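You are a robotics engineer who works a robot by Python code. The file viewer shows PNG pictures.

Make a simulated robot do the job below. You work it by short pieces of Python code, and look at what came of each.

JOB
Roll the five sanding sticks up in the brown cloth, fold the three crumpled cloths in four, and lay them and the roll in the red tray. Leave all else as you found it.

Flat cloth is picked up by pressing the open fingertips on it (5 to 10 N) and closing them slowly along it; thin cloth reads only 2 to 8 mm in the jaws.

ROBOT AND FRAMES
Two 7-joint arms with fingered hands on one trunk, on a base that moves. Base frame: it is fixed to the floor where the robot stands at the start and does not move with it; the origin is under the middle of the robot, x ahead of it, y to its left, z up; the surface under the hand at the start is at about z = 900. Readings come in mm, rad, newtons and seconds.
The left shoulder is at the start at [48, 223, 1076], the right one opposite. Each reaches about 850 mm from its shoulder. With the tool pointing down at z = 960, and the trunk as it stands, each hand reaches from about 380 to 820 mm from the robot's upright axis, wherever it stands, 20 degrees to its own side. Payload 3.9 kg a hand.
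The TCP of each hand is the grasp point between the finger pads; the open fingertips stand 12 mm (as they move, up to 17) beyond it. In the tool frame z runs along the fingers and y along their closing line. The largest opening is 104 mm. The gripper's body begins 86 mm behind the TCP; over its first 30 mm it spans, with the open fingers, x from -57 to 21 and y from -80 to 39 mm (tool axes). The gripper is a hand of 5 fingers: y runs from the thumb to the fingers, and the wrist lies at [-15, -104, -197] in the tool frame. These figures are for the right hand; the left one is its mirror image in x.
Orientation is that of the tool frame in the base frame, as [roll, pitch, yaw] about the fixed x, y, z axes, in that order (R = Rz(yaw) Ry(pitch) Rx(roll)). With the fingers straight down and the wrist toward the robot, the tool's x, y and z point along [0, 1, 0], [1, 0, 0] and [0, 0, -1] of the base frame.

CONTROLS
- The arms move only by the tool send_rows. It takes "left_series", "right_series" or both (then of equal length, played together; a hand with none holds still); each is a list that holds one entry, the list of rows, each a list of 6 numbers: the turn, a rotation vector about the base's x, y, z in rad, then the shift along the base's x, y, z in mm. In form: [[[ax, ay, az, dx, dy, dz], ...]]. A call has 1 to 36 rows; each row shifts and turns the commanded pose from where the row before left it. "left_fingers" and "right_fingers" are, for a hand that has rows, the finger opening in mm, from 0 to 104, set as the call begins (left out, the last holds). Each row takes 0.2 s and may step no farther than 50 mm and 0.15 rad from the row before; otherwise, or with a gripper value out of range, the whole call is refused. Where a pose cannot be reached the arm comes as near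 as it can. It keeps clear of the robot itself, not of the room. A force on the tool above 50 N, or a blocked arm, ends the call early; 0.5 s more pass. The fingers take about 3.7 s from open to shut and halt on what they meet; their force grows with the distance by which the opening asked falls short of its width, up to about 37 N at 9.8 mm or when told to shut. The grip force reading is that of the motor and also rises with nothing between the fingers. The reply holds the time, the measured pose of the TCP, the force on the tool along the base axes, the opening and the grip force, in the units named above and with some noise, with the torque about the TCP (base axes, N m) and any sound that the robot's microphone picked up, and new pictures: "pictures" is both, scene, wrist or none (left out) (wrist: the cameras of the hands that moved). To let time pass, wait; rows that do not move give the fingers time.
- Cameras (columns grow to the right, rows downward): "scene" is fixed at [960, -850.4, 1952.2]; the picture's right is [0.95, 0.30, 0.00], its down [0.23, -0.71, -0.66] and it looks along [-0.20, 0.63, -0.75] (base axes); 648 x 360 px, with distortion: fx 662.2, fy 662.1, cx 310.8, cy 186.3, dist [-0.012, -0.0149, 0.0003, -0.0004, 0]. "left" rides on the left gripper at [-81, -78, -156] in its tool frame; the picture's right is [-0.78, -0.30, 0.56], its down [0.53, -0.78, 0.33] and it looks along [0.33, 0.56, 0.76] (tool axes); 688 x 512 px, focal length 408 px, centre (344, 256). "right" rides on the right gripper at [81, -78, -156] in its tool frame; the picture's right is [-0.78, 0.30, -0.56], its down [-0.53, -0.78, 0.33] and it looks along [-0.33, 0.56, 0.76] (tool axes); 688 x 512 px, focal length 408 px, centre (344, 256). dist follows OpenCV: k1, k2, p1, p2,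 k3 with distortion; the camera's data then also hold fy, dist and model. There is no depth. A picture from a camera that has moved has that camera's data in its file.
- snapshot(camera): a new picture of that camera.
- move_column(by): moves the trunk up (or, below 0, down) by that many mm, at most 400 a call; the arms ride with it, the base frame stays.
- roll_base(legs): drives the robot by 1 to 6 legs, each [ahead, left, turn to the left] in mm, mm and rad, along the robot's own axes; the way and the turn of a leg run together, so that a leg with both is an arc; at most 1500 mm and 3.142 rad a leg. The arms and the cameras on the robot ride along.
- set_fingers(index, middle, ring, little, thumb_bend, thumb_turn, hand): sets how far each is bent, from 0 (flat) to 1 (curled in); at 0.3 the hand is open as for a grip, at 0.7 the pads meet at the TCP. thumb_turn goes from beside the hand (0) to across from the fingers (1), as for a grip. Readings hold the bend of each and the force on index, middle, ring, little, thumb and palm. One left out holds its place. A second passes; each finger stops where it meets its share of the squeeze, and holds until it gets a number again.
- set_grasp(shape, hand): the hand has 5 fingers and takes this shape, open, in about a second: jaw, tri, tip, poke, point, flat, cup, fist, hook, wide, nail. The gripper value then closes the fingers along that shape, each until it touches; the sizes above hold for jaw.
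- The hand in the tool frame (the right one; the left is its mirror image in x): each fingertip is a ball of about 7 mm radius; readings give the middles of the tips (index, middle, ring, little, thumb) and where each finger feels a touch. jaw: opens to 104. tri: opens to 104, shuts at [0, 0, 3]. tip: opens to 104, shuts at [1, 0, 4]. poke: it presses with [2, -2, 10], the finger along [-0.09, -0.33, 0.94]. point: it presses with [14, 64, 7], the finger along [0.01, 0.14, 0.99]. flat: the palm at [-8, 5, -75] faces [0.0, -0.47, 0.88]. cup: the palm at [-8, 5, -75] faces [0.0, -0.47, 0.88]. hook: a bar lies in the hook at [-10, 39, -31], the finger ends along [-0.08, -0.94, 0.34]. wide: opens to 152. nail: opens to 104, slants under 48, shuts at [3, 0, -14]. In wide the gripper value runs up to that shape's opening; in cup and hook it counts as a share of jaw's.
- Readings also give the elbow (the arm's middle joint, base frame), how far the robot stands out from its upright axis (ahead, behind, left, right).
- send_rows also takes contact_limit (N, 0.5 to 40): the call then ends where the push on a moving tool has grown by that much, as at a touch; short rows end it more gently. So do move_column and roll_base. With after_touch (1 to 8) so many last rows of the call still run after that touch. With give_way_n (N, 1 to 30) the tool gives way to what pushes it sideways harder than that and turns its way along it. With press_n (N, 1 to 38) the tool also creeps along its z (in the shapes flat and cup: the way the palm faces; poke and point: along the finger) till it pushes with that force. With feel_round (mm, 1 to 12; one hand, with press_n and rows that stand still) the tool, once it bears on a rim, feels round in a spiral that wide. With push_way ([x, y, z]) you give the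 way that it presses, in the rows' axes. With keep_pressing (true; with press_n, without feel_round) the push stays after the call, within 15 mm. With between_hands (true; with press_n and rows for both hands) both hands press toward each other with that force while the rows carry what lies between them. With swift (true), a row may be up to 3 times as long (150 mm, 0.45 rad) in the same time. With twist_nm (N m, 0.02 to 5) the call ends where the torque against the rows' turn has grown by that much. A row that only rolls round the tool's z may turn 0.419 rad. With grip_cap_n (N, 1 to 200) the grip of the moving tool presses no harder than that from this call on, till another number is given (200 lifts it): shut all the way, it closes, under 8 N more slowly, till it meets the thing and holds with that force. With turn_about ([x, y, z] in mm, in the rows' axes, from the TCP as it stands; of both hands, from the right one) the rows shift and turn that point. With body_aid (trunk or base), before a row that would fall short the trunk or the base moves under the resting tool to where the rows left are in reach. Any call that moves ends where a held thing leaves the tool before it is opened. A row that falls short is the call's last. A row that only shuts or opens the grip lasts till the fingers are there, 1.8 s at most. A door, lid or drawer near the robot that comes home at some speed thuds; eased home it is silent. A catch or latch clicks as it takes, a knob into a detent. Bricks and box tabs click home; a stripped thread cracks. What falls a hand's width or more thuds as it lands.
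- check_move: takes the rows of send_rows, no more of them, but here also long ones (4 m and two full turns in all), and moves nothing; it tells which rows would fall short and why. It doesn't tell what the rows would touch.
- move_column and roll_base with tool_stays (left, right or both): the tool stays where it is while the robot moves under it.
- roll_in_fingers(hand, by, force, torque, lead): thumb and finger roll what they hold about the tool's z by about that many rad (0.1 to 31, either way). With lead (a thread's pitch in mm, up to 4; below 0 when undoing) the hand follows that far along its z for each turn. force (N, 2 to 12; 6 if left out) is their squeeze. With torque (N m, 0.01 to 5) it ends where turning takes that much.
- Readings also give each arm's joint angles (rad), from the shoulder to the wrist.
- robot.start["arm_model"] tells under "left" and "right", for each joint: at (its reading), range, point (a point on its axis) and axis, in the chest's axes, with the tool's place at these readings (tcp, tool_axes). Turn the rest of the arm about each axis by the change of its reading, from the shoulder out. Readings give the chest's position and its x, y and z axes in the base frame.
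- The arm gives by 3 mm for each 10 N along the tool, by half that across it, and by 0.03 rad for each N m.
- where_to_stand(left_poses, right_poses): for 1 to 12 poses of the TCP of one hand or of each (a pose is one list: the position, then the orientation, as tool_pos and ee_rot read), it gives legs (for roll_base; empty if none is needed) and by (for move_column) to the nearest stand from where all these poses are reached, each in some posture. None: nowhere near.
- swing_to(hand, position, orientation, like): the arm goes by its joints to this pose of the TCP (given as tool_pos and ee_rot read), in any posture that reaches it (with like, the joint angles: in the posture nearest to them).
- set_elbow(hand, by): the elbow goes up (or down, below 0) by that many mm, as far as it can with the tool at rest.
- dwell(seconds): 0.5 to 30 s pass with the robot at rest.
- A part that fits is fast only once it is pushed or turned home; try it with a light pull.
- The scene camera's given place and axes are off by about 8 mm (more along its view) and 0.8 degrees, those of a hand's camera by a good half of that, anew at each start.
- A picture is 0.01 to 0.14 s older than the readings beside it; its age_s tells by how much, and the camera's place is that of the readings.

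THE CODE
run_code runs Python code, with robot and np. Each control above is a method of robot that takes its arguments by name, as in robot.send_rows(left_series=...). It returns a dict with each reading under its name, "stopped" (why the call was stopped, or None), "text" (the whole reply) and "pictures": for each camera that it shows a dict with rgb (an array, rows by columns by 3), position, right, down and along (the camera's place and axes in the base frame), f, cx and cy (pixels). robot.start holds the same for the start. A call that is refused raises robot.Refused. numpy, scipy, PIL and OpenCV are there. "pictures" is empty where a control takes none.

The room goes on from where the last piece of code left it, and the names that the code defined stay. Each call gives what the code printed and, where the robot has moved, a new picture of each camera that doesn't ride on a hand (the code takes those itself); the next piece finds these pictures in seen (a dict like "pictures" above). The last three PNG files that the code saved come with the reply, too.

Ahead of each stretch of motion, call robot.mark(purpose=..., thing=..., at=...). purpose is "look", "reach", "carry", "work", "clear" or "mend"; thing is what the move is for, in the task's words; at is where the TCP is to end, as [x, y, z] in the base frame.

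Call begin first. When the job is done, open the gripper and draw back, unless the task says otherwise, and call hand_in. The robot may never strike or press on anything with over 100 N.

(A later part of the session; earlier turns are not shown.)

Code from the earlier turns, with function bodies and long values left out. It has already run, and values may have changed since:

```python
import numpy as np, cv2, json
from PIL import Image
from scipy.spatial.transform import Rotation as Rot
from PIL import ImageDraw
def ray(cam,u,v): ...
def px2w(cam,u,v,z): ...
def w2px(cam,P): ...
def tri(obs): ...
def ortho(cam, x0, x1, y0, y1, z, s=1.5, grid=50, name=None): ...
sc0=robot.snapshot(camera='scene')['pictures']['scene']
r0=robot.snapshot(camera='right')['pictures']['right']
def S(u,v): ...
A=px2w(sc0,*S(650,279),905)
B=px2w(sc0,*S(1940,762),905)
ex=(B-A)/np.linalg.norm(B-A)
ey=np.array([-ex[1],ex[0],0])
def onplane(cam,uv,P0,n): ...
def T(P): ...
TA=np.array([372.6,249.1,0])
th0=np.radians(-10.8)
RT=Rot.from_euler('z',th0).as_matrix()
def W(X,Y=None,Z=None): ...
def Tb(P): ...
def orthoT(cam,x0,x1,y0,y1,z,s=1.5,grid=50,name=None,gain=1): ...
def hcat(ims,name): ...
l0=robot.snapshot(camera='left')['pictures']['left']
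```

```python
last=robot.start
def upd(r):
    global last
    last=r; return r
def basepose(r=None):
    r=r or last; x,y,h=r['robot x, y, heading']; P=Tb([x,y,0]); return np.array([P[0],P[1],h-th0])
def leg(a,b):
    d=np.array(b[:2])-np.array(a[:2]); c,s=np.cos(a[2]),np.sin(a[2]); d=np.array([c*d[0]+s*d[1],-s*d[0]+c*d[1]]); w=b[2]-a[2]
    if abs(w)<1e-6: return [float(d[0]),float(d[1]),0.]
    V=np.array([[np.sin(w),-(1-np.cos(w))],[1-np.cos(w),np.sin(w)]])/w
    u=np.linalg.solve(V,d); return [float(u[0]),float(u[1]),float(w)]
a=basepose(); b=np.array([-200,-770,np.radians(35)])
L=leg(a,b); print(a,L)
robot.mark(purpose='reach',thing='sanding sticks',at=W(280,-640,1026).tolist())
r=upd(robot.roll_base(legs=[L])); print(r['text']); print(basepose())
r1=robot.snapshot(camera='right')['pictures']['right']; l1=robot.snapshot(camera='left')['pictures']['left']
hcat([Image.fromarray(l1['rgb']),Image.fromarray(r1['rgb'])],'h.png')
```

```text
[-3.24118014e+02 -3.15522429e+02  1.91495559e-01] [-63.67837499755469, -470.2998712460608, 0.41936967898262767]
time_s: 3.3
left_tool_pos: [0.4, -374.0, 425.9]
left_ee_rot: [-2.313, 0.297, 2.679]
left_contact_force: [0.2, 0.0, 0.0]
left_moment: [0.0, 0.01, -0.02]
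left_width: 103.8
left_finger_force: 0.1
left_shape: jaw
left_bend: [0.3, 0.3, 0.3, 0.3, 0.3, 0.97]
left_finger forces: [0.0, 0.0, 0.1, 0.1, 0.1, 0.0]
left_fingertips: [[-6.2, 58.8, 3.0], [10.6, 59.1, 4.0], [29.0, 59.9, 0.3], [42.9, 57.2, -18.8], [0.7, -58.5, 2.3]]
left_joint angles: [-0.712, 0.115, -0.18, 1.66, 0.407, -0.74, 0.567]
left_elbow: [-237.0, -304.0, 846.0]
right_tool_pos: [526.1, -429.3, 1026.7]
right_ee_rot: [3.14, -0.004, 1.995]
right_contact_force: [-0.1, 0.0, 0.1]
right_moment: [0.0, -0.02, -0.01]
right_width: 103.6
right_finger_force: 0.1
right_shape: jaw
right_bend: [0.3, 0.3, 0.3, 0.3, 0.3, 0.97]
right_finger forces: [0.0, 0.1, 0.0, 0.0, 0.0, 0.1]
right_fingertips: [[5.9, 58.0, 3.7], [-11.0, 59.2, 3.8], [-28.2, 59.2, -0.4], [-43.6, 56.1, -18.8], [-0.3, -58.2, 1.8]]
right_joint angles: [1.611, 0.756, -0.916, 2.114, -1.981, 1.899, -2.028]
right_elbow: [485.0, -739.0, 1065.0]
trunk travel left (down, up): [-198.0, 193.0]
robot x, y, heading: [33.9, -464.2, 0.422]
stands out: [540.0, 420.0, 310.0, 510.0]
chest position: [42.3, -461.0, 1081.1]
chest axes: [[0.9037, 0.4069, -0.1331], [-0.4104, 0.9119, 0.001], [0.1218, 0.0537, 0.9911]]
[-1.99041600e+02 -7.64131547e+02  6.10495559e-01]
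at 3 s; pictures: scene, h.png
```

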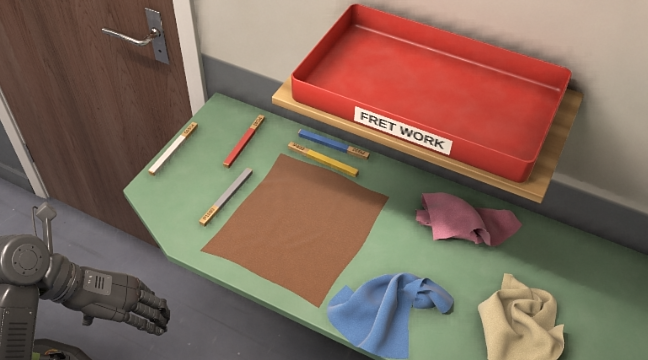

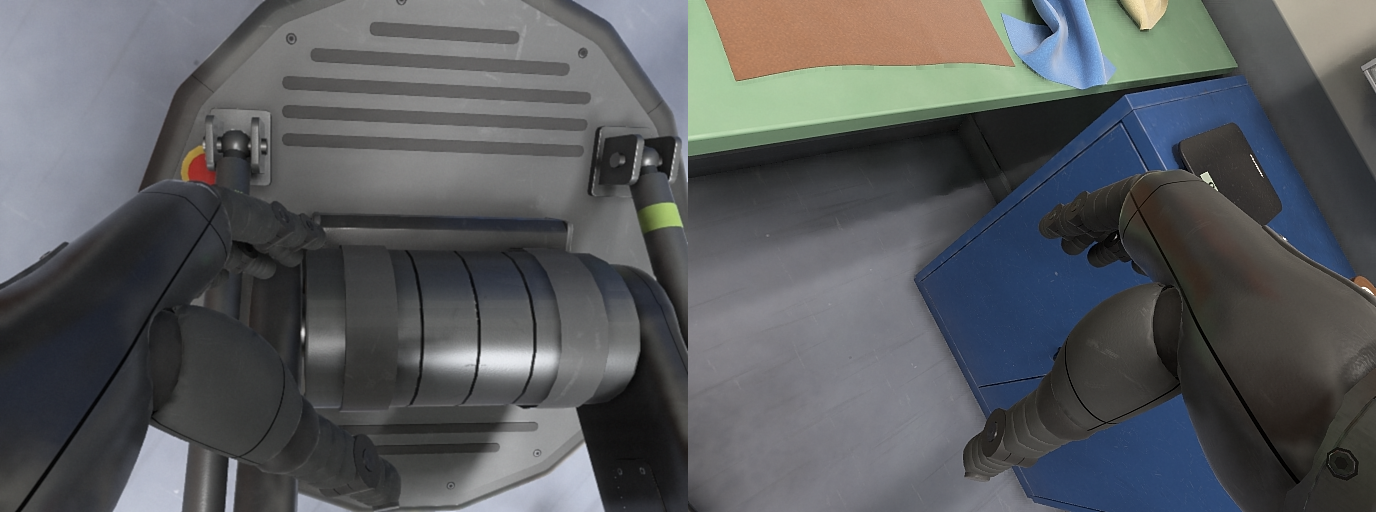

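```python
from scipy.optimize import least_squares
AM=robot.start['arm_model']
def chest(r=None):
    r=r or last; return np.array(r['chest position'],float), np.array(r['chest axes'],float).T
def fk(side,q):
    m=AM[side]; R=np.eye(3); t=np.zeros(3); pts=[]
    for i in range(7):
        p=np.array(m['point'][i]); a=np.array(m['axis'][i]); a=a/np.linalg.norm(a)
        pts.append(R@p+t)
        Ri=Rot.from_rotvec(a*(q[i]-m['at'][i])).as_matrix()
        t=R@(p-Ri@p)+t; R=R@Ri
    return R@np.array(m['tcp'])+t, R@np.array(m['tool_axes']).T, np.array(pts)
def fkw(side,q,ch=None):
    c,C=ch or chest(); p,R,pts=fk(side,q); return C@p+c, C@R, pts@C.T+c
def pose(side,r=None):
    r=r or last; return np.array(r[side+'_tool_pos'],float), Rot.from_euler('xyz',r[side+'_ee_rot']).as_matrix()
for s_ in ['left','right']:
    p,R,pts=fkw(s_,last[s_+'_joint angles']); P,RR=pose(s_); print(p-P, Rot.from_matrix(R@RR.T).as_rotvec(), pts[3],last[s_+'_elbow'])
def ik(side,P,R,q0,ch=None,w=0.02):
    rg=np.array(AM[side]['range']); q0=np.clip(np.array(q0,float),rg[:,0]+.011,rg[:,1]-.011)
    def f(q):
        p,Rr,_=fkw(side,q,ch)
        return np.r_[(p-P)/100, Rot.from_matrix(Rr@R.T).as_rotvec()*2, w*(q-q0)]
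    s=least_squares(f,q0,bounds=(rg[:,0]+.01,rg[:,1]-.01))
    e=f(s.x); return s.x, np.linalg.norm(e[:3])*100, np.linalg.norm(e[3:6])/2
qr=np.array(last['right_joint angles']); pr,Rr,ptsr=fk('right',qr)
import itertools
best=[]
for sg in itertools.product([1,-1],repeat=7):
    p,R,pts=fk('left',qr*np.array(sg)); Mx=np.diag([1,-1,1])
    best.append((np.linalg.norm(p-Mx@pr)+100*np.linalg.norm(R-Mx@Rr@np.diag([-1,1,1]))+np.linalg.norm(pts[3]-Mx@ptsr[3]),sg))
best.sort(); print(best[:2]); MIR=np.array(best[0][1])
ql=np.array(last['left_joint angles'])
for t in np.linspace(0,1,9):
    p,R,pts=fkw('left',ql*(1-t)+t*qr*MIR); print(round(t,2),Tb(p).round(),Tb(pts[5]).round(),Tb(pts[3]).round())
```

```text
[-0.33475261  0.44840038  0.49795865] [-1.04340942e-03  1.98831479e-03  2.42621158e-05] [-237.20777212 -304.10690745  845.80051867] [-237.0, -304.0, 846.0]
[0.46108044 0.60389312 0.16668416] [-0.00192372 -0.00037123 -0.00027933] [ 485.27278374 -739.29537747 1064.85917033] [485.0, -739.0, 1065.0]
[(np.float64(2.750447797099859), (1, 1, 1, 1, 1, 1, 1)), (np.float64(258.1215708856756), (1, 1, -1, -1, -1, -1, -1))]
0.0 [-249. -681.  426.] [-302. -589.  623.] [-495. -658.  846.]
0.12 [ -64. -515.  462.] [-192. -518.  646.] [-446. -594.  792.]
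0.25 [ 103. -411.  616.] [ -98. -459.  702.] [-387. -523.  765.]
0.38 [ 195. -407.  820.] [ -26. -416.  782.] [-326. -452.  767.]
0.5 [ 200. -482.  972.] [  21. -388.  876.] [-271. -385.  795.]
0.62 [ 161. -561. 1018.] [  44. -375.  974.] [-227. -327.  846.]
0.75 [ 128. -567.  989.] [  43. -376. 1068.] [-200. -281.  914.]
0.88 [ 113. -483.  971.] [  24. -387. 1153.] [-193. -251.  990.]
1.0 [  83. -359. 1027.] [ -11. -406. 1224.] [-205. -235. 1065.]
at 3 s; pictures: none, as the robot has not moved
```

```python
def RTool(yaw,tilt=0,roll=0):
    # yaw: direction of tool y in table frame (deg); tilt: fingers swing toward +y; roll: fingers swing toward tool +x (left)
    R0=np.array([[0,1,0],[1,0,0],[0,0,-1.]]).T
    return RT@Rot.from_euler('z',yaw,degrees=True).as_matrix()@R0@Rot.from_euler('x',-tilt,degrees=True).as_matrix()@Rot.from_euler('y',roll,degrees=True).as_matrix()
print(np.round(RT.T@RTool(0,30,0),2),np.round(RT.T@RTool(0,0,30),2))
def boxd(P,lo,hi):
    return np.linalg.norm(np.maximum(0,np.maximum(np.array(lo)-P,P-np.array(hi))),axis=-1)
bp=basepose()
def rob2T(a,l,z,bp=None):
    bp=basepose() if bp is None else bp
    c,s=np.cos(bp[2]),np.sin(bp[2]); return np.array([bp[0]+c*a-s*l,bp[1]+s*a+c*l,z])
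for a,l,z,yaw,tilt in [(200,400,1050,0,20),(250,400,1080,-20,30),(150,450,1050,20,20),(200,450,1050,30,20),(250,450,1050,20,30),(100,500,1020,40,20),(300,480,1050,0,30)]:
    P=W(rob2T(a,l,z)); R=RTool(np.degrees(bp[2])+yaw,tilt)
    for q0 in [qr,[0.3,0.8,-0.5,1.8,-1.5,1.2,-1.5],[0,1,0,1.8,-1.5,1.2,-1.5]]:
        q,e,er=ik('left',P,R,q0)
        d=[];
        for t in np.linspace(0,1,21):
            p,Rr,pts=fkw('left',ql*(1-t)+t*q); X=Tb(np.vstack([p,pts[5],pts[3]]))
            d.append([boxd(X,[0,-448,880],[1150,0,905]).min(), -X[:,1].max()])
        print((a,l,z,yaw,tilt),q.round(2),round(e,1),round(er,3),np.min(d,0).round(),Tb(fkw('left',q)[2][3]).round())
```

```text
[[-0.    0.87  0.5 ]
 [ 1.   -0.   -0.  ]
 [ 0.    0.5  -0.87]] [[-0.    1.   -0.  ]
 [ 0.87 -0.    0.5 ]
 [ 0.5   0.   -0.87]]
(200, 400, 1050, 0, 20) [ 2.53  2.28 -1.11  2.5  -1.22  1.68 -2.87] 4.4 0.021 [ 25. 246.] [-553. -422.  936.]
(200, 400, 1050, 0, 20) [ 2.17  2.43 -0.99  2.5  -1.14  1.38 -2.99] 4.4 0.021 [  9. 246.] [-595. -492.  981.]
(200, 400, 1050, 0, 20) [-0.12  0.97  1.78  2.5  -1.26  2.   -2.76] 4.3 0.021 [165. 117.] [-486. -350.  913.]
(250, 400, 1080, -20, 30) [ 2.96  2.16 -1.51  2.37 -1.23  1.68 -2.99] 9.5 0.068 [ 28. 236.] [-493. -351.  920.]
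(250, 400, 1080, -20, 30) [ 0.37  0.91  1.35  2.34 -1.3   2.   -2.99] 0.4 0.002 [ 94. 122.] [-403. -304.  897.]
(250, 400, 1080, -20, 30) [ 0.37  0.91  1.35  2.34 -1.3   2.   -2.99] 0.4 0.002 [ 94. 122.] [-403. -304.  897.]
(150, 450, 1050, 20, 20) [ 2.6   2.33 -0.95  2.5  -1.35  1.92 -2.77] 3.6 0.018 [ 12. 246.] [-546. -431.  917.]
(150, 450, 1050, 20, 20) [ 2.23  2.56 -0.87  2.5  -1.28  1.55 -2.87] 3.6 0.018 [  1. 233.] [-591. -529.  955.]
(150, 450, 1050, 20, 20) [-0.45  0.85  2.16  2.5  -1.36  2.   -2.75] 3.6 0.018 [240. 105.] [-534. -412.  913.]
(200, 450, 1050, 30, 20) [ 2.32  2.23 -1.01  2.5  -1.53  1.76 -2.52] 17.1 0.093 [  3. 248.] [-571. -423.  977.]
(200, 450, 1050, 30, 20) [ 1.78  2.53 -0.85  2.5  -1.41  1.24 -2.58] 17.1 0.093 [  0. 231.] [-614. -538. 1070.]
(200, 450, 1050, 30, 20) [-0.46  1.01  1.94  2.5  -1.58  2.   -2.52] 17.1 0.093 [188. 120.] [-529. -371.  951.]
(250, 450, 1050, 20, 30) [ 2.33  2.32 -1.21  2.5  -1.62  1.37 -2.71] 16.6 0.093 [ 10. 239.] [-574. -447.  959.]
(250, 450, 1050, 20, 30) [ 1.71  2.56 -1.04  2.5  -1.48  0.82 -2.73] 16.6 0.093 [ 12. 223.] [-615. -544. 1084.]
(250, 450, 1050, 20, 30) [ 0.05  0.91  1.51  2.5  -1.76  1.96 -2.78] 16.6 0.093 [118. 138.] [-454. -340.  891.]
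(100, 500, 1020, 40, 20) [ 2.63  2.5  -0.92  2.5  -1.6   2.   -2.85] 7.0 0.038 [  0. 246.] [-538. -475.  881.]
(100, 500, 1020, 40, 20) [ 2.55  2.56 -0.91  2.5  -1.58  1.9  -2.85] 7.0 0.038 [ 14. 241.] [-549. -500.  887.]
(100, 500, 1020, 40, 20) [-0.51  0.64  2.22  2.5  -1.6   2.   -2.85] 6.9 0.038 [265. 114.] [-538. -475.  881.]
(300, 480, 1050, 0, 30) [-0.66  0.9   1.66  2.34 -1.59  1.27 -2.99] 6.2 0.053 [206. 105.] [-551. -409.  946.]
(300, 480, 1050, 0, 30) [-0.7   0.9   1.68  2.34 -1.58  1.24 -2.99] 6.2 0.053 [211. 104.] [-556. -413.  952.]
(300, 480, 1050, 0, 30) [-0.71  0.9   1.68  2.34 -1.58  1.24 -2.99] 6.2 0.053 [211. 104.] [-557. -414.  953.]
at 3 s; pictures: none, as the robot has not moved
```

```python
a=basepose(); b=np.array([-170,-800,np.radians(90)])
robot.mark(purpose='reach',thing='sanding sticks',at=W(0,-338,1026).tolist())
r=upd(robot.roll_base(legs=[leg(a,b)])); print(r['stopped'],basepose())
sc1=r['pictures']['scene']
r2=robot.snapshot(camera='right')['pictures']['right']
Image.fromarray(r2['rgb']).save('h.png')
bp=basepose()
for a_,l,z,yaw,tilt in [(450,200,1060,-25,20),(450,220,1050,-35,10),(460,200,1040,-40,0),(430,250,1050,-45,20)]:
    P=W(rob2T(a_,l,z)); R=RTool(np.degrees(bp[2])+yaw,tilt)
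    for q0 in [qr,[0.5,0.8,-0.3,1.8,-1.2,1.0,-1.5],[0.3,0.8,1.0,1.8,-1.2,1.8,-2.5]]:
        q,e,er=ik('left',P,R,q0); d=[]
        for t in np.linspace(0,1,21):
            p,Rr,pts=fkw('left',ql*(1-t)+t*q); X=Tb(np.vstack([p,pts[5],pts[3]]))
            d.append([boxd(X,[0,-448,880],[1150,0,905]).min(), -X[:,1].max()])
        print((a_,l,z,yaw,tilt),q.round(2),round(e,1),round(er,3),np.min(d,0).round(),Tb(fkw('left',q)[2][3]).round())
```

```text
None [-167.34006685 -798.50003258    1.59149556]
(450, 200, 1060, -25, 20) [ 1.4   1.13 -0.67  2.3  -1.87  1.34 -2.48] 0.0 0.0 [267. 259.] [-686. -611. 1046.]
(450, 200, 1060, -25, 20) [ 1.26  1.02 -0.47  2.3  -1.91  1.47 -2.53] 0.0 0.0 [273. 264.] [-671. -591. 1015.]
(450, 200, 1060, -25, 20) [ 1.09  0.63 -0.12  2.3  -2.08  1.86 -2.71] 0.0 0.0 [272. 276.] [-589. -530.  938.]
(450, 220, 1050, -35, 10) [ 1.37  1.07 -0.59  2.12 -1.65  1.47 -2.8 ] 0.0 0.0 [283. 248.] [-678. -596. 1036.]
(450, 220, 1050, -35, 10) [ 1.28  0.99 -0.46  2.12 -1.69  1.56 -2.81] 0.0 0.0 [287. 252.] [-666. -583. 1016.]
(450, 220, 1050, -35, 10) [ 1.13  0.64 -0.11  2.12 -1.9   1.95 -2.9 ] 0.0 0.0 [286. 267.] [-591. -525.  950.]
(460, 200, 1040, -40, 0) [ 1.46  0.89 -0.68  1.98 -1.65  1.66 -2.86] 0.0 0.0 [249. 245.] [-643. -545. 1040.]
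(460, 200, 1040, -40, 0) [ 1.41  0.84 -0.6   1.98 -1.68  1.72 -2.86] 0.0 0.0 [251. 248.] [-635. -538. 1027.]
(460, 200, 1040, -40, 0) [ 1.26  0.6  -0.3   1.98 -1.86  2.   -2.92] 0.0 0.0 [253. 258.] [-579. -504.  976.]
(430, 250, 1050, -45, 20) [ 0.93  1.07 -0.08  2.19 -1.57  1.44 -2.99] 8.7 0.074 [349. 265.] [-681. -632.  979.]
(430, 250, 1050, -45, 20) [ 0.93  1.07 -0.08  2.19 -1.57  1.43 -2.99] 8.7 0.074 [349. 265.] [-682. -632.  980.]
(430, 250, 1050, -45, 20) [ 0.93  1.06 -0.07  2.19 -1.57  1.44 -2.99] 8.7 0.074 [349. 265.] [-681. -631.  978.]
at 6 s; pictures: scene, h.png
```

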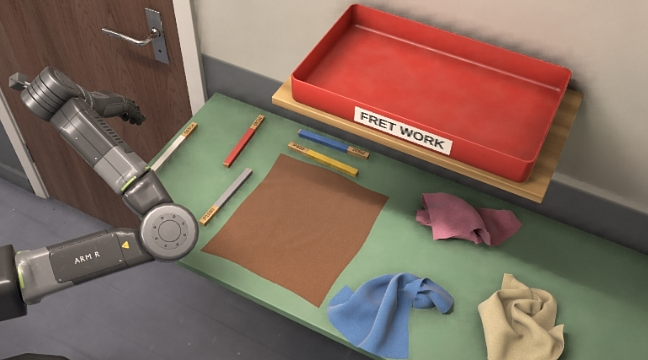

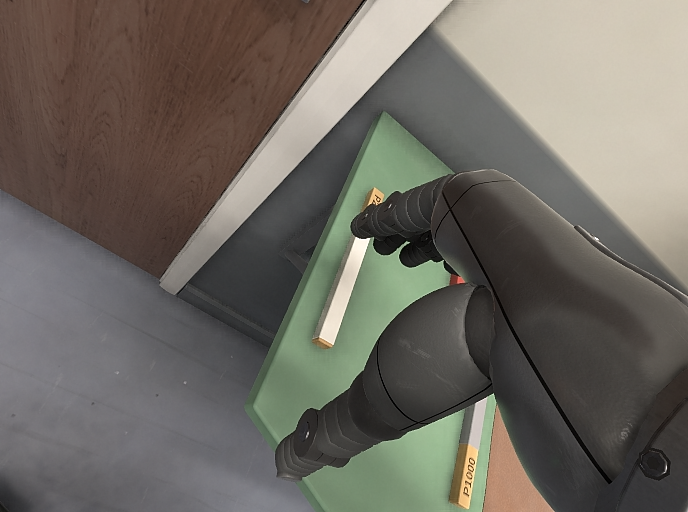

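```python
print('door frame floor',Tb(px2w(r2,177,294,0)),Tb(px2w(r2,161,284,0)),'skirting',Tb(px2w(r2,270,346,0)),'door bottom',Tb(px2w(r2,0,188,0)))
print('table corner',Tb(px2w(r2,384,111,905)),Tb(px2w(r2,247,408,905)),Tb(px2w(r2,455,174,905)))
def eul(R): return Rot.from_matrix(R).as_euler('xyz').tolist()
P=W(rob2T(460,200,1040)); R=RTool(90,10)
q,e,er=ik('left',P,R,qr); print(q,e,er)
robot.mark(purpose='reach',thing='sanding sticks',at=P.tolist())
r=upd(robot.swing_to(hand='left',position=P.tolist(),orientation=eul(R),like=q.tolist())); print(r['text'])
l2=robot.snapshot(camera='left')['pictures']['left']
Image.fromarray(l2['rgb']).save('h.png')
```

```text
door frame floor [-22.46343212  10.71646371   0.        ] [-73.33168193  12.55785194   0.        ] skirting [293.89510882  15.66168852   0.        ] door bottom [-511.83472311   18.55811176    0.        ]
table corner [  6.64576915  -3.91508322 905.        ] [   5.6640135  -357.03723532  905.        ] [126.47099156  -2.57387673 905.        ]
[ 1.57368382  0.90020034 -0.85995621  2.25325588 -2.0556524   1.7970116
 -2.06767694] 0.004526942507548107 3.604956584620385e-05
time_s: 12.6
left_tool_pos: [-61.1, -16.8, 1040.1]
left_ee_rot: [2.967, -0.002, 2.948]
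left_contact_force: [-0.9, 0.5, -0.6]
left_moment: [0.02, -0.13, -0.1]
left_width: 104.0
left_finger_force: 0.0
left_shape: jaw
left_bend: [0.3, 0.3, 0.3, 0.3, 0.3, 0.97]
left_finger forces: [0.0, 0.0, 0.0, 0.1, 0.0, 0.0]
left_fingertips: [[-6.2, 58.8, 3.0], [10.6, 59.1, 4.0], [29.0, 59.9, 0.3], [42.9, 57.2, -18.8], [0.7, -58.5, 2.3]]
left_joint angles: [1.672, 0.942, -0.979, 2.255, -2.016, 1.73, -2.033]
left_elbow: [-372.0, -173.0, 1082.0]
right_tool_pos: [301.7, -73.9, 1025.9]
right_ee_rot: [-3.142, -0.002, 2.976]
right_contact_force: [-0.1, 0.1, -0.1]
right_moment: [0.0, -0.03, -0.01]
right_width: 103.6
right_finger_force: 0.0
right_shape: jaw
right_bend: [0.3, 0.3, 0.3, 0.3, 0.3, 0.97]
right_finger forces: [0.0, 0.0, 0.0, 0.0, 0.0, 0.0]
right_fingertips: [[5.9, 58.0, 3.7], [-11.0, 59.2, 3.8], [-28.2, 59.2, -0.4], [-43.6, 56.1, -18.8], [-0.3, -58.2, 1.8]]
right_joint angles: [1.609, 0.756, -0.916, 2.115, -1.983, 1.899, -2.028]
right_elbow: [537.0, -282.0, 1066.0]
trunk travel left (down, up): [-198.0, 193.0]
robot x, y, heading: [58.6, -503.9, 1.403]
stands out: [540.0, 420.0, 550.0, 510.0]
chest position: [58.9, -493.2, 1081.9]
chest axes: [[0.165, 0.9771, -0.1344], [-0.986, 0.1665, -0.0002], [0.0222, 0.1326, 0.9909]]
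at 13 s; pictures: scene, h.png
```

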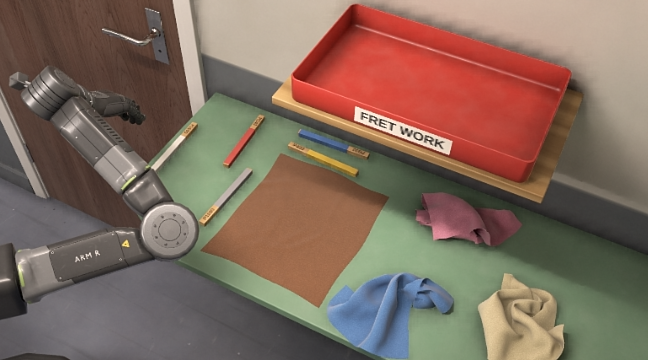

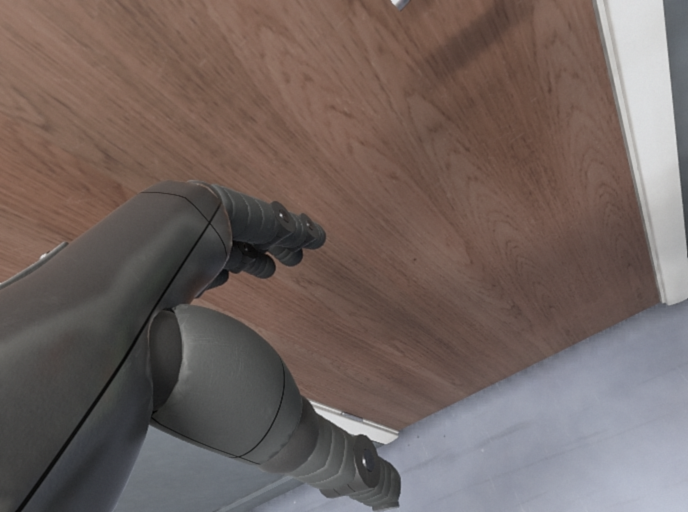

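```python
def chest_at(X,Y,hd=90,dz=0,pitch=0.134):
    C=RT@Rot.from_euler('z',hd,degrees=True).as_matrix()@Rot.from_euler('y',pitch).as_matrix()
    c=W(X,Y,1081.5+dz)+C[:,0]*np.array([1,1,0])*12
    return c,C
def test(side,X,Y,Z,yaw,tilt=0,roll=0,ch=None,q0=None,pr=True):
    q,e,er=ik(side,W(X,Y,Z),RTool(yaw,tilt,roll),last[side+'_joint angles'] if q0 is None else q0,ch)
    pts=Tb(fkw(side,q,ch)[2])
    if pr: print(side,(X,Y,Z,yaw,tilt,roll),q.round(2),'err',round(e,1),round(er,3),'elbow',pts[3].round(),'wrist',pts[5].round())
    return q,e,er
for dz in [0,120]:
    ch=chest_at(320,-790,90,dz); print('dz',dz)
    for a in [('left',18,-197,915,0),('left',18,-197,915,180),('left',144,-100,915,0),('left',144,-100,915,180),('left',200,-260,915,0),('left',200,-260,915,180),('left',367,-340,915,90),('left',325,-25,915,90,15),('right',325,-25,915,90,15),('right',367,-340,915,90),('right',200,-260,915,180),('right',367,-340,925,90,-40),('right',367,-340,925,90,40),('right',820,-270,915,90),('right',650,-100,915,90,20),('right',550,-140,1240,90,30),('left',250,-400,915,90),('right',480,-400,915,90)]:
        test(*a,ch=ch)
```

```text
dz 0
left (18, -197, 915, 0, 0, 0) [ 2.36  0.9  -2.56  1.9  -2.06  0.25 -2.99] err 65.0 0.75 elbow [-153. -559. 1193.] wrist [   9. -349. 1047.]
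left (18, -197, 915, 180, 0, 0) [ 1.81  0.57 -1.63  1.29 -2.01  2.   -0.97] err 0.0 0.0 elbow [ -63. -452. 1105.] wrist [ 122. -212. 1112.]
left (144, -100, 915, 0, 0, 0) [ 1.73  0.17 -2.56  0.04 -2.85 -1.59 -1.69] err 10.7 0.246 elbow [  53. -412. 1068.] wrist [-1.000e+00 -1.140e+02  1.081e+03]
left (144, -100, 915, 180, 0, 0) [ 1.75 -0.17 -1.36  0.14 -2.4   1.79 -1.36] err 4.7 0.026 elbow [ 172. -419. 1095.] wrist [ 246. -125. 1112.]
left (200, -260, 915, 0, 0, 0) [ 2.45  0.55 -2.56  2.02 -1.72  0.14 -2.99] err 39.7 0.467 elbow [ -67. -518. 1258.] wrist [ 126. -370. 1075.]
left (200, -260, 915, 180, 0, 0) [ 1.96  0.22 -1.83  1.4  -1.58  2.   -0.49] err 0.0 0.0 elbow [  43. -423. 1153.] wrist [ 304. -275. 1112.]
left (367, -340, 915, 90, 0, 0) [ 1.57  0.17 -1.33  1.94 -2.29  1.88 -1.59] err 0.0 0.0 elbow [  60. -414. 1037.] wrist [ 352. -445. 1112.]
left (325, -25, 915, 90, 15, 0) [ 1.62 -0.01 -1.34  0.76 -2.47  1.03 -2.23] err 0.1 0.0 elbow [ 119. -411. 1054.] wrist [ 310. -177. 1078.]
right (325, -25, 915, 90, 15, 0) [ 1.6   0.02 -1.29  0.8  -2.51  1.05 -2.25] err 0.1 0.0 elbow [ 530. -411. 1047.] wrist [ 340. -177. 1078.]
right (367, -340, 915, 90, 0, 0) [ 1.45  0.44 -1.18  2.15 -2.3   1.9  -1.73] err 0.0 0.0 elbow [ 667. -442. 1008.] wrist [ 382. -444. 1112.]
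right (200, -260, 915, 180, 0, 0) [ 2.    0.19 -1.88  1.61 -1.57  0.61 -2.99] err 27.4 0.335 elbow [ 587. -425. 1167.] wrist [ 305. -338. 1096.]
right (367, -340, 925, 90, -40, 0) [ 1.52  0.32 -1.1   1.56 -1.72  2.   -1.97] err 0.0 0.0 elbow [ 629. -425. 1027.] wrist [ 382. -293. 1143.]
right (367, -340, 925, 90, 40, 0) [ 1.95  0.31 -2.07  2.43 -2.85  1.92 -0.98] err 0.1 0.001 elbow [ 626. -427. 1144.] wrist [ 382. -547. 1009.]
right (820, -270, 915, 90, 0, 0) [ 1.29  1.42 -0.99  1.6  -1.74  1.11 -2.96] err 0.0 0.0 elbow [ 863. -672. 1060.] wrist [ 835. -374. 1112.]
right (650, -100, 915, 90, 20, 0) [ 1.32  0.91 -1.02  1.5  -2.36  0.92 -2.51] err 0.0 0.0 elbow [ 790. -535. 1005.] wrist [ 665. -266. 1065.]
right (550, -140, 1240, 90, 30, 0) [ 1.92  0.64 -0.94  1.46 -2.28  1.45 -2.52] err 0.0 0.0 elbow [ 725. -474. 1146.] wrist [ 565. -329. 1359.]
left (250, -400, 915, 90, 0, 0) [ 1.51  0.52 -1.24  2.38 -2.2   1.95 -1.54] err 0.0 0.0 elbow [ -50. -448. 1027.] wrist [ 235. -505. 1112.]
right (480, -400, 915, 90, 0, 0) [ 1.35  0.86 -1.03  2.49 -2.17  1.85 -1.77] err 0.0 0.0 elbow [ 779. -521. 1008.] wrist [ 495. -504. 1112.]
dz 120
left (18, -197, 915, 0, 0, 0) [ 1.52  0.39 -2.56  0.04 -2.85 -1.72 -1.96] err 18.1 0.236 elbow [ -17. -439. 1122.] wrist [-134. -163. 1075.]
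left (18, -197, 915, 180, 0, 0) [ 1.36  0.53 -1.25  1.26 -2.44  2.   -1.03] err 0.0 0.0 elbow [ -52. -460. 1105.] wrist [ 122. -212. 1112.]
left (144, -100, 915, 0, 0, 0) [ 1.55  0.16 -2.56  0.04 -2.85 -1.43 -1.83] err 12.0 0.224 elbow [  56. -419. 1129.] wrist [   5. -123. 1088.]
left (144, -100, 915, 180, 0, 0) [ 1.56 -0.17 -1.38  0.14 -2.42  1.62 -1.25] err 6.7 0.037 elbow [ 172. -421. 1153.] wrist [ 245. -130. 1113.]
left (200, -260, 915, 0, 0, 0) [ 2.15  0.53 -2.56  1.88 -1.9   0.06 -2.99] err 29.3 0.365 elbow [ -59. -470. 1306.] wrist [ 118. -346. 1093.]
left (200, -260, 915, 180, 0, 0) [ 1.61  0.23 -1.69  1.37 -1.91  2.   -0.46] err 0.0 0.0 elbow [  41. -416. 1162.] wrist [ 304. -275. 1112.]
left (367, -340, 915, 90, 0, 0) [ 1.32  0.2  -1.47  1.91 -2.57  1.74 -1.58] err 0.0 0.0 elbow [  51. -435. 1077.] wrist [ 352. -445. 1112.]
left (325, -25, 915, 90, 15, 0) [ 1.45 -0.06 -1.41  0.63 -2.6   0.83 -2.13] err 0.1 0.0 elbow [ 135. -422. 1116.] wrist [ 310. -177. 1078.]
right (325, -25, 915, 90, 15, 0) [ 1.43 -0.02 -1.36  0.68 -2.64  0.85 -2.15] err 0.1 0.0 elbow [ 516. -422. 1111.] wrist [ 340. -177. 1078.]
right (367, -340, 915, 90, 0, 0) [ 1.21  0.49 -1.35  2.12 -2.61  1.71 -1.72] err 0.0 0.0 elbow [ 679. -473. 1060.] wrist [ 382. -444. 1112.]
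right (200, -260, 915, 180, 0, 0) [ 1.98  0.04 -2.27  1.53 -1.57  0.21 -2.99] err 21.9 0.282 elbow [ 540. -419. 1274.] wrist [ 311. -327. 1099.]
right (367, -340, 925, 90, -40, 0) [ 1.29  0.34 -1.16  1.56 -1.92  1.84 -2.04] err 0.0 0.0 elbow [ 636. -446. 1078.] wrist [ 382. -293. 1143.]
right (367, -340, 925, 90, 40, 0) [ 1.91 -0.05 -2.54  2.24 -2.85  1.89 -0.46] err 0.1 0.001 elbow [ 516. -414. 1246.] wrist [ 382. -547. 1009.]
right (820, -270, 915, 90, 0, 0) [ 1.11  1.4  -1.14  1.57 -1.8   0.78 -2.92] err 0.0 0.0 elbow [ 862. -672. 1162.] wrist [ 835. -374. 1112.]
right (650, -100, 915, 90, 20, 0) [ 1.13  0.87 -1.09  1.41 -2.55  0.69 -2.37] err 0.0 0.0 elbow [ 782. -544. 1083.] wrist [ 665. -266. 1065.]
right (550, -140, 1240, 90, 30, 0) [ 1.65  0.78 -0.96  1.73 -2.4   1.33 -2.36] err 0.0 0.0 elbow [ 760. -492. 1194.] wrist [ 565. -329. 1359.]
left (250, -400, 915, 90, 0, 0) [ 1.22  0.57 -1.43  2.34 -2.62  1.8  -1.58] err 0.0 0.0 elbow [ -64. -483. 1065.] wrist [ 235. -505. 1112.]
right (480, -400, 915, 90, 0, 0) [ 1.07  0.91 -1.26  2.45 -2.61  1.61 -1.76] err 0.0 0.0 elbow [ 790. -561. 1075.] wrist [ 495. -504. 1112.]
at 13 s; pictures: none, as the robot has not moved
```

```python
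a=basepose(); b=np.array([305,-785,np.radians(90)])
robot.mark(purpose='reach',thing='sanding sticks',at=W(105,-325,1040).tolist())
r=upd(robot.roll_base(legs=[leg(a,b)])); print(r['stopped'],basepose(),Tb(r['left_tool_pos']),Tb(r['right_tool_pos']),Tb(r['right_elbow']),r['stands out'])
def snap(c): return robot.snapshot(camera=c)['pictures'][c]
r3=snap('right'); l3=snap('left')
hcat([Image.fromarray(l3['rgb']),Image.fromarray(r3['rgb'])],'h.png')
```

```text
None [ 301.93896779 -788.18317016    1.55749556] [ 110.51819642 -325.86288261 1040.4       ] [ 478.30529062 -324.1155025  1025.5       ] [ 740.71523492 -492.01881139 1066.        ] [540.0, 420.0, 550.0, 520.0]
at 15 s; pictures: scene, h.png
```

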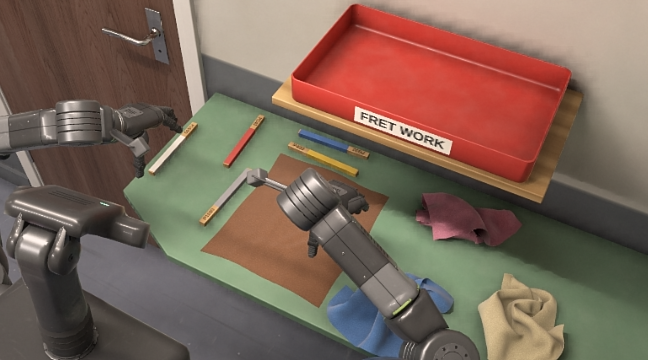

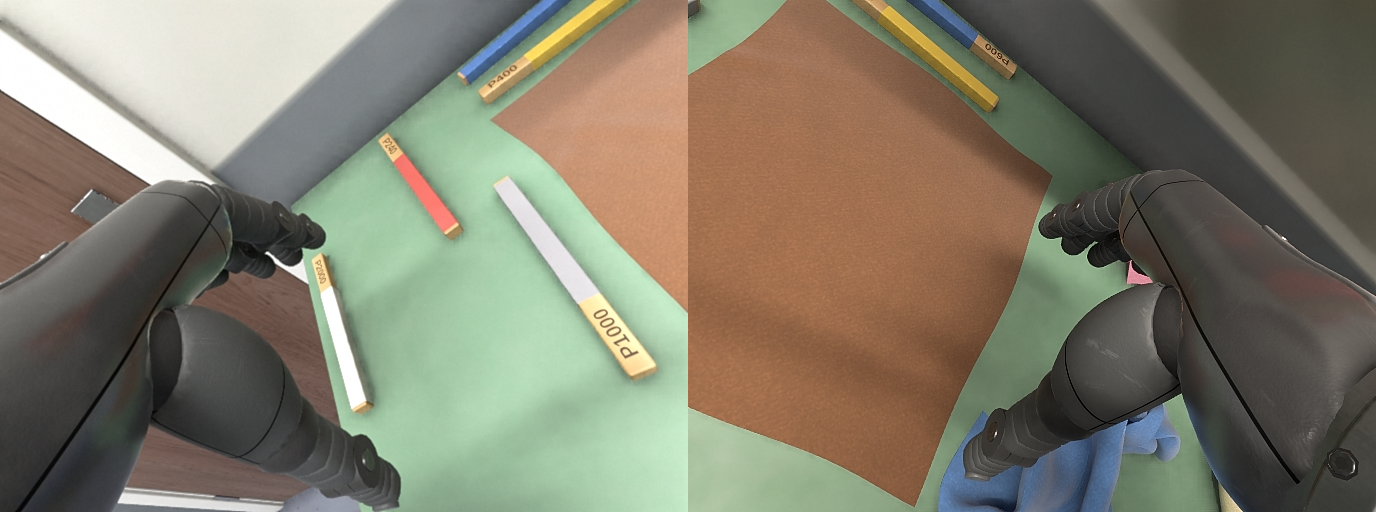

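```python
print(last['time_s'], basepose())
hcat([orthoT(l3,-30,450,-420,30,905,1.6),orthoT(r3,150,630,-420,30,905,1.6)],'o1.png')
Image.fromarray(l3['rgb']).resize((1376,1024),Image.LANCZOS).save('l3.png')
Image.fromarray(r3['rgb']).resize((1376,1024),Image.LANCZOS).save('r3.png')
```

```text
15.3 [ 301.93896779 -788.18317016    1.55749556]
at 15 s; pictures: o1.png, l3.png, r3.png
```

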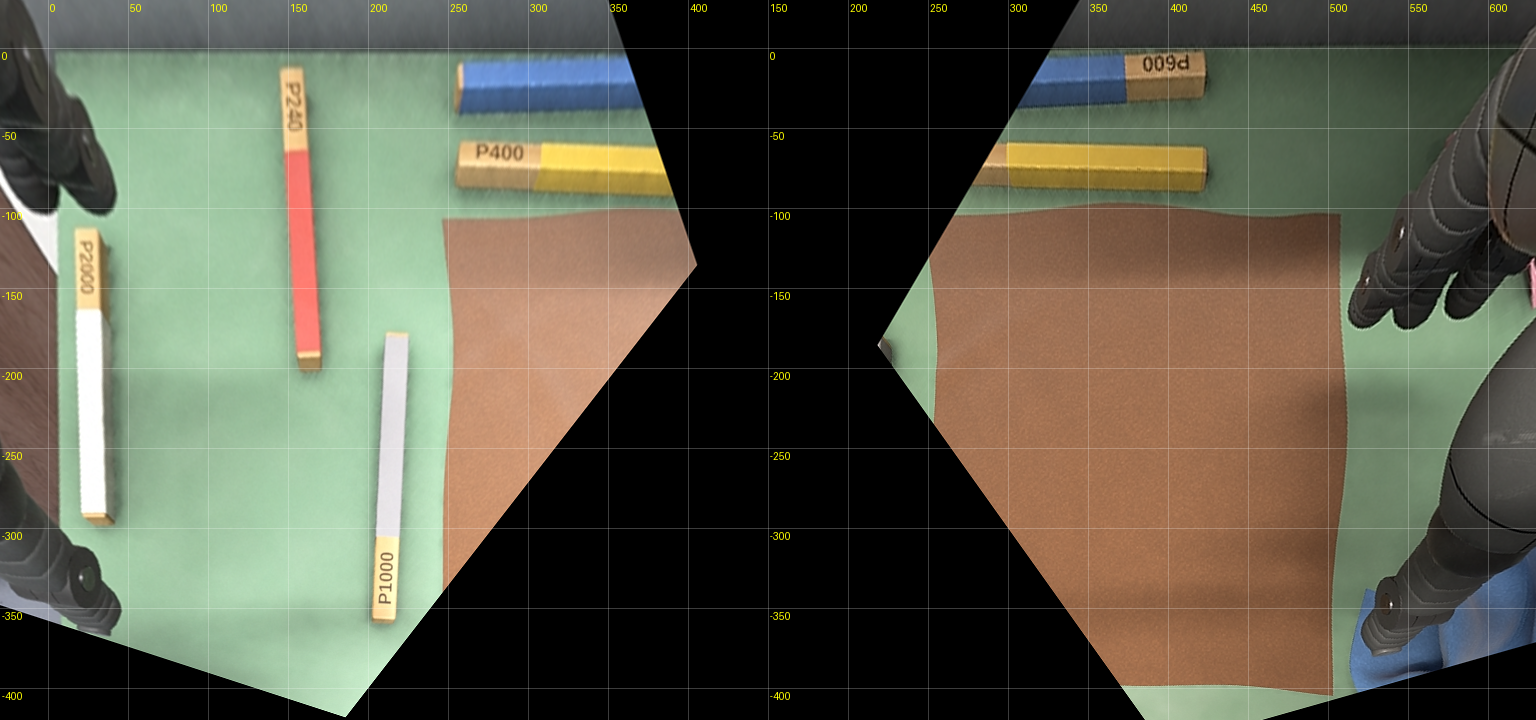

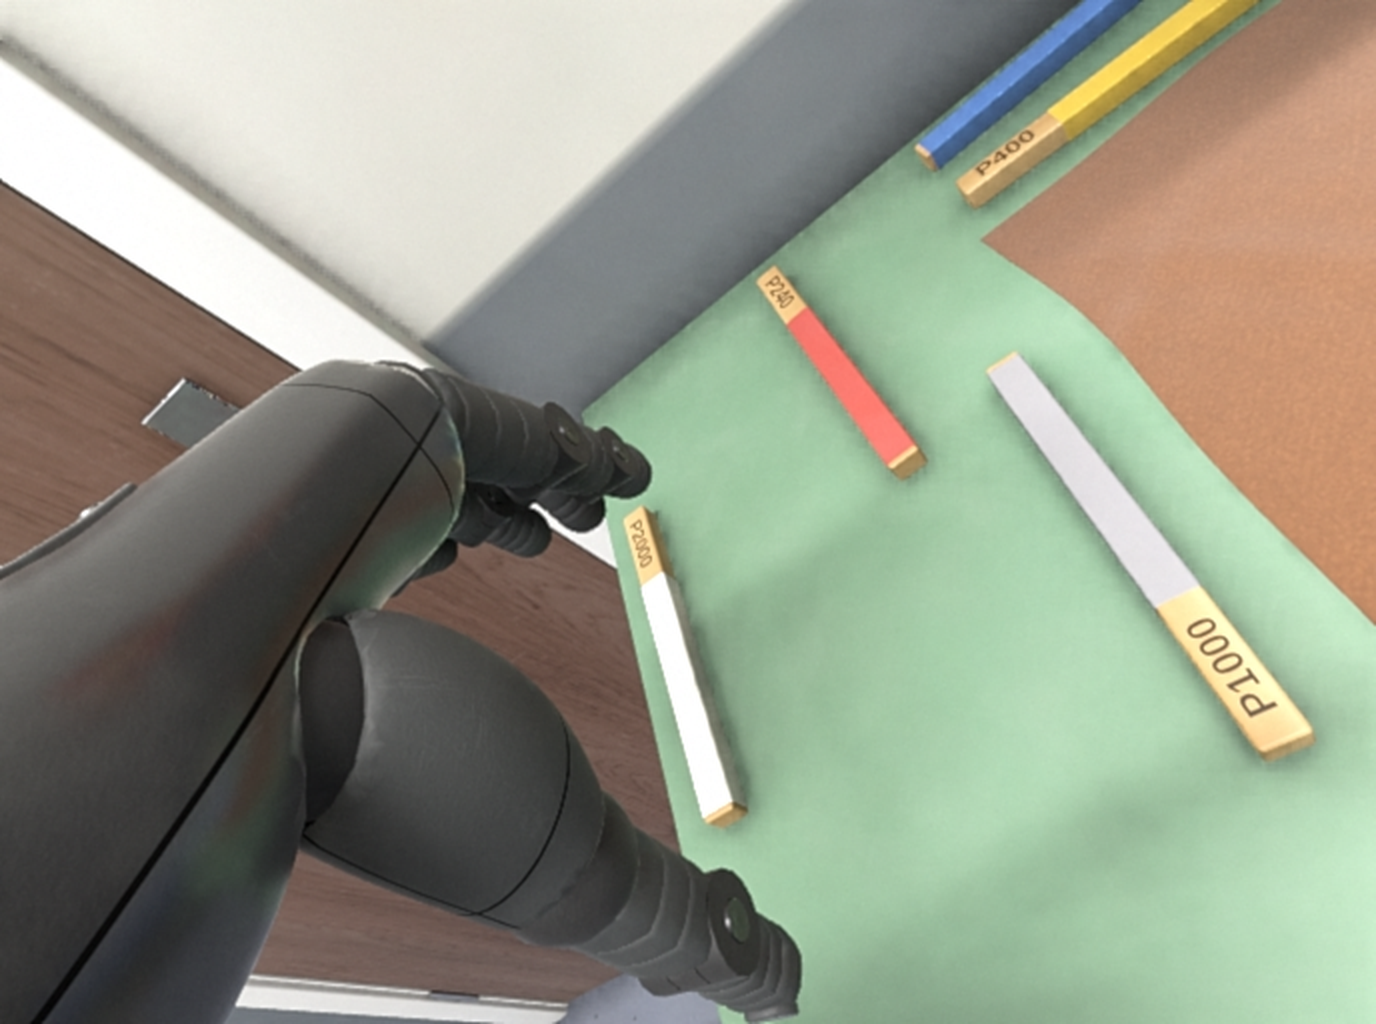

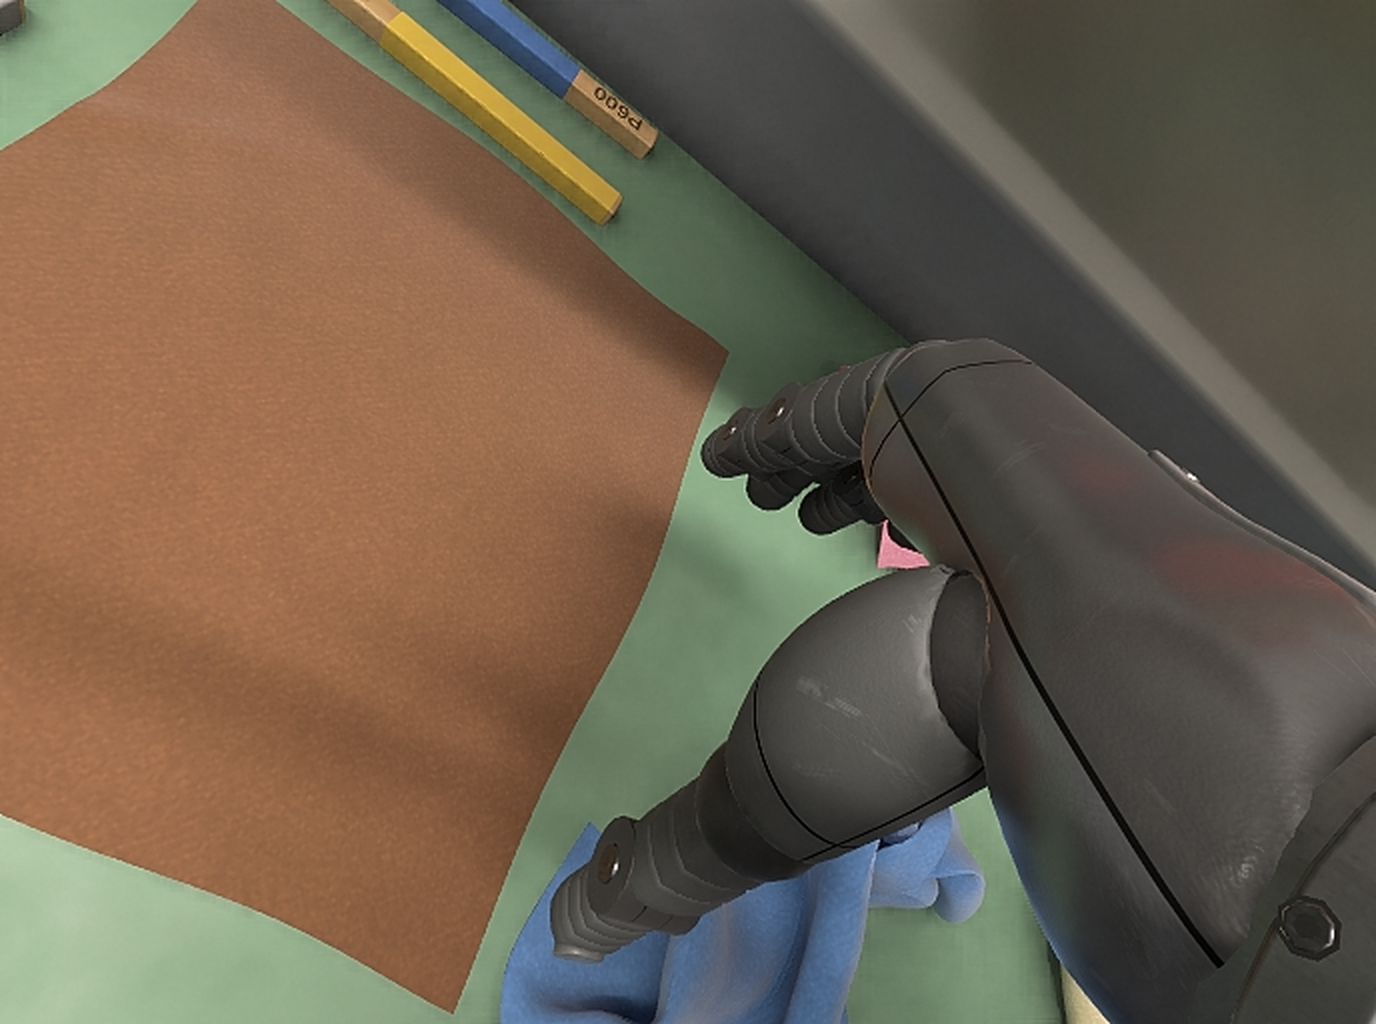

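```python
def K(u,v,k): return ((u+.5)/k-.5,(v+.5)/k-.5)
def refine(cam,uv,win=4):
    g=cv2.cvtColor(cam['rgb'],cv2.COLOR_RGB2LAB)[...,1].astype(np.float32)
    c=cv2.cornerSubPix(g,np.array([[uv]],np.float32),(win,win),(-1,-1),(3,30,.01))[0,0]
    return tuple(c) if np.linalg.norm(c-uv)<2.0 else uv
OBS=[] # (camera name, cam, point name, uv, sigma)
def add(n,cam,pt,uv,sg=1.0,ref=False): OBS.append((n,cam,pt,refine(cam,uv) if ref else uv,sg))
for pt,uv in dict(NL=(603,750),NR=(958,923),FR=(1167,592),FL=(840,460)).items(): add('scene',sc0,pt,K(*uv,3),.5,True)
for pt,uv in dict(tBL=(650,279),tC1=(369,570),tC2=(500,770)).items(): add('scene',sc0,pt,K(*uv,3),1)
add('right',r0,'NL',K(781,727,2.5),.7,True); add('right',r0,'NR',K(1044,338,2.5),.7,True); add('right',r0,'tC2',K(786,927,2.5),2)
add('right',r1,'NL',(47,80),1,True); add('right',r1,'NR',(326,66),1,True)
add('right',r2,'tBL',(384,111),1); add('right',r2,'tC1',(248,408),2)
add('right',r3,'NR',K(454,1014,2),.7,True); add('right',r3,'FR',K(729,351,2),.7,True)
add('left',l3,'FL',K(980,240,2),.7,True); add('left',l3,'tBL',K(583,412,2),1.5)
# stick tops: middle of the band's border
add('scene',sc0,'sGrey',K(650,617,3),.7); add('right',r0,'sGrey',K(491,560,2.5),1); add('left',l3,'sGrey',K(1178,597,2),1); add('right',r2,'sGrey',(472,445),2)
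add('scene',sc0,'sYel',K(927,453,3),.7); add('left',l3,'sYel',K(1054,119,2),1); add('right',r3,'sYel',K(395,18,2),1)
add('scene',sc0,'sRed',K(759,383,3),.7); add('left',l3,'sRed',K(796,316,2),1)
add('scene',sc0,'sWh',K(550,407,3),.7); add('left',l3,'sWh',K(653,579,2),1)
add('scene',sc0,'sBlue',K(1047,442,3),.7); add('right',r3,'sBlue',K(576,73,2),1)
CAL={'scene':np.zeros(6),'left':np.zeros(6),'right':np.zeros(6)}
def cal(cam,n,par=None):
    par=CAL[n] if par is None else par
    M=np.array([cam['right'],cam['down'],cam['along']]).T
    U,_,Vt=np.linalg.svd(M); M=U@Vt
    M2=M@Rot.from_rotvec(par[3:]).as_matrix(); c=dict(cam)
    c['position']=np.array(cam['position'])+M@par[:3]; c['right'],c['down'],c['along']=M2.T
    return c
def solveBA(hprior=None,verbose=True):
    names=sorted({o[2] for o in OBS}); x0=[np.zeros(18),[905,11]]
    for n in names:
        o=[o for o in OBS if o[2]==n][0]; x0.append(px2w(o[1],*o[3],905))
    x0=np.concatenate(x0)
    def f(x):
        pr={k:x[6*i:6*i+6] for i,k in enumerate(['scene','left','right'])}; h,t=x[18:20]; P=dict(zip(names,x[20:].reshape(-1,3))); r=[]
        for n,cam,pt,uv,sg in OBS: r+=list((w2px(cal(cam,n,pr[n]),P[pt])-uv)/sg)
        for n,cam,Pw,uv,sg in KNOWN: r+=list((w2px(cal(cam,n,pr[n]),Pw)-uv)/sg)
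        for n in names:
            if n[0]=='s': r.append((P[n][2]-h-t)/.5)
            elif n[0]=='t': r.append((P[n][2]-h)/1)
            elif n[0]!='f': r.append((P[n][2]-h-1.5)/.5)
        r+=list(pr['scene']/[5,5,9,.009,.009,.009])+list(pr['left']/[3,3,4,.005,.005,.005])+list(pr['right']/[3,3,4,.005,.005,.005])
        if hprior: r.append((h-hprior)/.5)
        return np.array(r)
    s=least_squares(f,x0,x_scale='jac'); x=s.x
    for i,k in enumerate(['scene','left','right']): CAL[k]=x[6*i:6*i+6]
    P=dict(zip(names,x[20:].reshape(-1,3)))
    if verbose:
        print('h,t',x[18:20],'sd',np.sqrt(np.diag(np.linalg.inv(s.jac.T@s.jac)))[18:20],'cost',s.cost); print({k:v.round(4) for k,v in CAL.items()})
        print({k:Tb(v).round(1).tolist() for k,v in P.items()}); print(np.round(s.fun[:2*len(OBS)+2*len(KNOWN)],1))
    return P,x[18]
KNOWN=[]
PT,H=solveBA()
for n,cam in [('right',r3),('left',l3)]:
    p,R=pose(n); tips=np.array(last[n+'_fingertips'])@R.T+p
    print(n,(w2px(cam,tips)*2+.5).round(),(w2px(cal(cam,n),tips)*2+.5).round())
```

```text
h,t [900.6611128   11.72074617] sd [2.69664646 1.13571363] cost 11.96014688548206
{'scene': array([ 2.1888e+00, -9.4780e-01, -8.1699e+00, -7.0000e-03,  3.7000e-03,
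       -5.8000e-03]), 'left': array([ 2.8016e+00, -1.1543e+00,  2.6241e+00, -1.7000e-03,  3.5000e-03,
       -1.4000e-03]), 'right': array([ 1.3054e+00,  2.9390e+00, -3.4327e+00, -9.7000e-03, -2.7000e-03,
        8.0000e-04])}
{'FL': [249.0, -107.4, 902.3], 'FR': [511.4, -108.5, 902.3], 'NL': [243.7, -410.7, 901.9], 'NR': [506.5, -411.6, 902.3], 'sBlue': [376.7, -27.8, 912.4], 'sGrey': [214.5, -309.4, 912.4], 'sRed': [159.0, -78.0, 912.4], 'sWh': [35.7, -174.4, 912.4], 'sYel': [305.5, -81.5, 912.4], 'tBL': [11.1, -6.3, 900.9], 'tC1': [10.9, -361.5, 900.6], 'tC2': [193.0, -450.3, 900.0]}
[-0.4 -0.   0.5 -0.5  0.7  0.2  0.6 -0.4  0.  -0.3 -0.8  0.5  0.3 -1.3
  0.5 -0.1 -0.2  0.5  1.   0.3 -0.1 -0.5  0.1  0.7 -0.1 -0.2  0.5 -0.4
  0.1 -0.  -0.5 -0.1  0.2  0.5  0.9  0.3 -0.7  0.8 -0.7 -0.1  0.1 -0.3
  0.2  1.1 -0.2  0.5 -0.2 -0.2  0.1 -0.  -0.2  0.5 -0.3 -0.3  0.1  0.1
 -0.1  0.  -0.3 -0.1  0.2  0. ]
right [[727. 466.]
 [773. 496.]
 [827. 524.]
 [913. 541.]
 [596. 925.]] [[723. 448.]
 [770. 478.]
 [823. 506.]
 [907. 522.]
 [594. 891.]]
left [[650. 467.]
 [606. 500.]
 [549. 529.]
 [466. 541.]
 [783. 933.]] [[636. 469.]
 [592. 503.]
 [535. 531.]
 [450. 544.]
 [766. 945.]]
at 15 s; pictures: none, as the robot has not moved
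```

```python
H=900.7
SC=cal(sc0,'scene'); L3=cal(l3,'left'); R3=cal(r3,'right'); R2=cal(r2,'right')
P,res=tri([(SC,*K(604,160,3)),(R2,432,30),(L3,*K(422,343,2))]); print('wall pt',Tb(P),res)
print('skirting',Tb(px2w(R2,270,346,0)),Tb(px2w(R2,177,294,0)))
print('table back',Tb(px2w(SC,*S(1940,762),H)),Tb(px2w(R3,*K(900,335,2),H)),'front',Tb(px2w(SC,*S(1150,1072),H)))
eyT=RT[:,1]
for wy in [0,10,20]:
    c=onplane(SC,S(1748,285),W(0,wy,0),eyT); z=c[2]
    print(wy,'shelf br',Tb(c).round(),'fl',Tb(px2w(SC,*S(817,290),z)).round(),'fr',Tb(px2w(SC,*S(1632,588),z)).round())
hcat([orthoT(L3,0,440,-400,20,H+11.7,1.7),orthoT(R3,230,530,-400,20,H+11.7,1.7)],'o1.png')
```

```text
wall pt [ -15.43151457  -10.42378902 1008.37536983] [np.float64(2.606420650191782), np.float64(3.4191608995912106), np.float64(0.8809369593747428)]
skirting [297.73740952  -0.73885412   0.        ] [-18.34650013  -4.12280708   0.        ]
table back [1014.75380055    3.2278362   900.7       ] [ 6.16167582e+02 -6.63031291e-01  9.00700000e+02] front [ 650.80977684 -444.70694348  900.7       ]
0 shelf br [ 790.    0. 1218.] fl [ 331. -259. 1218.] fr [ 793. -255. 1218.]
10 shelf br [ 790.   10. 1210.] fl [ 326. -252. 1210.] fr [ 793. -247. 1210.]
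20 shelf br [ 790.   20. 1203.] fl [ 322. -245. 1203.] fr [ 793. -240. 1203.]
at 15 s; pictures: o1.png
```

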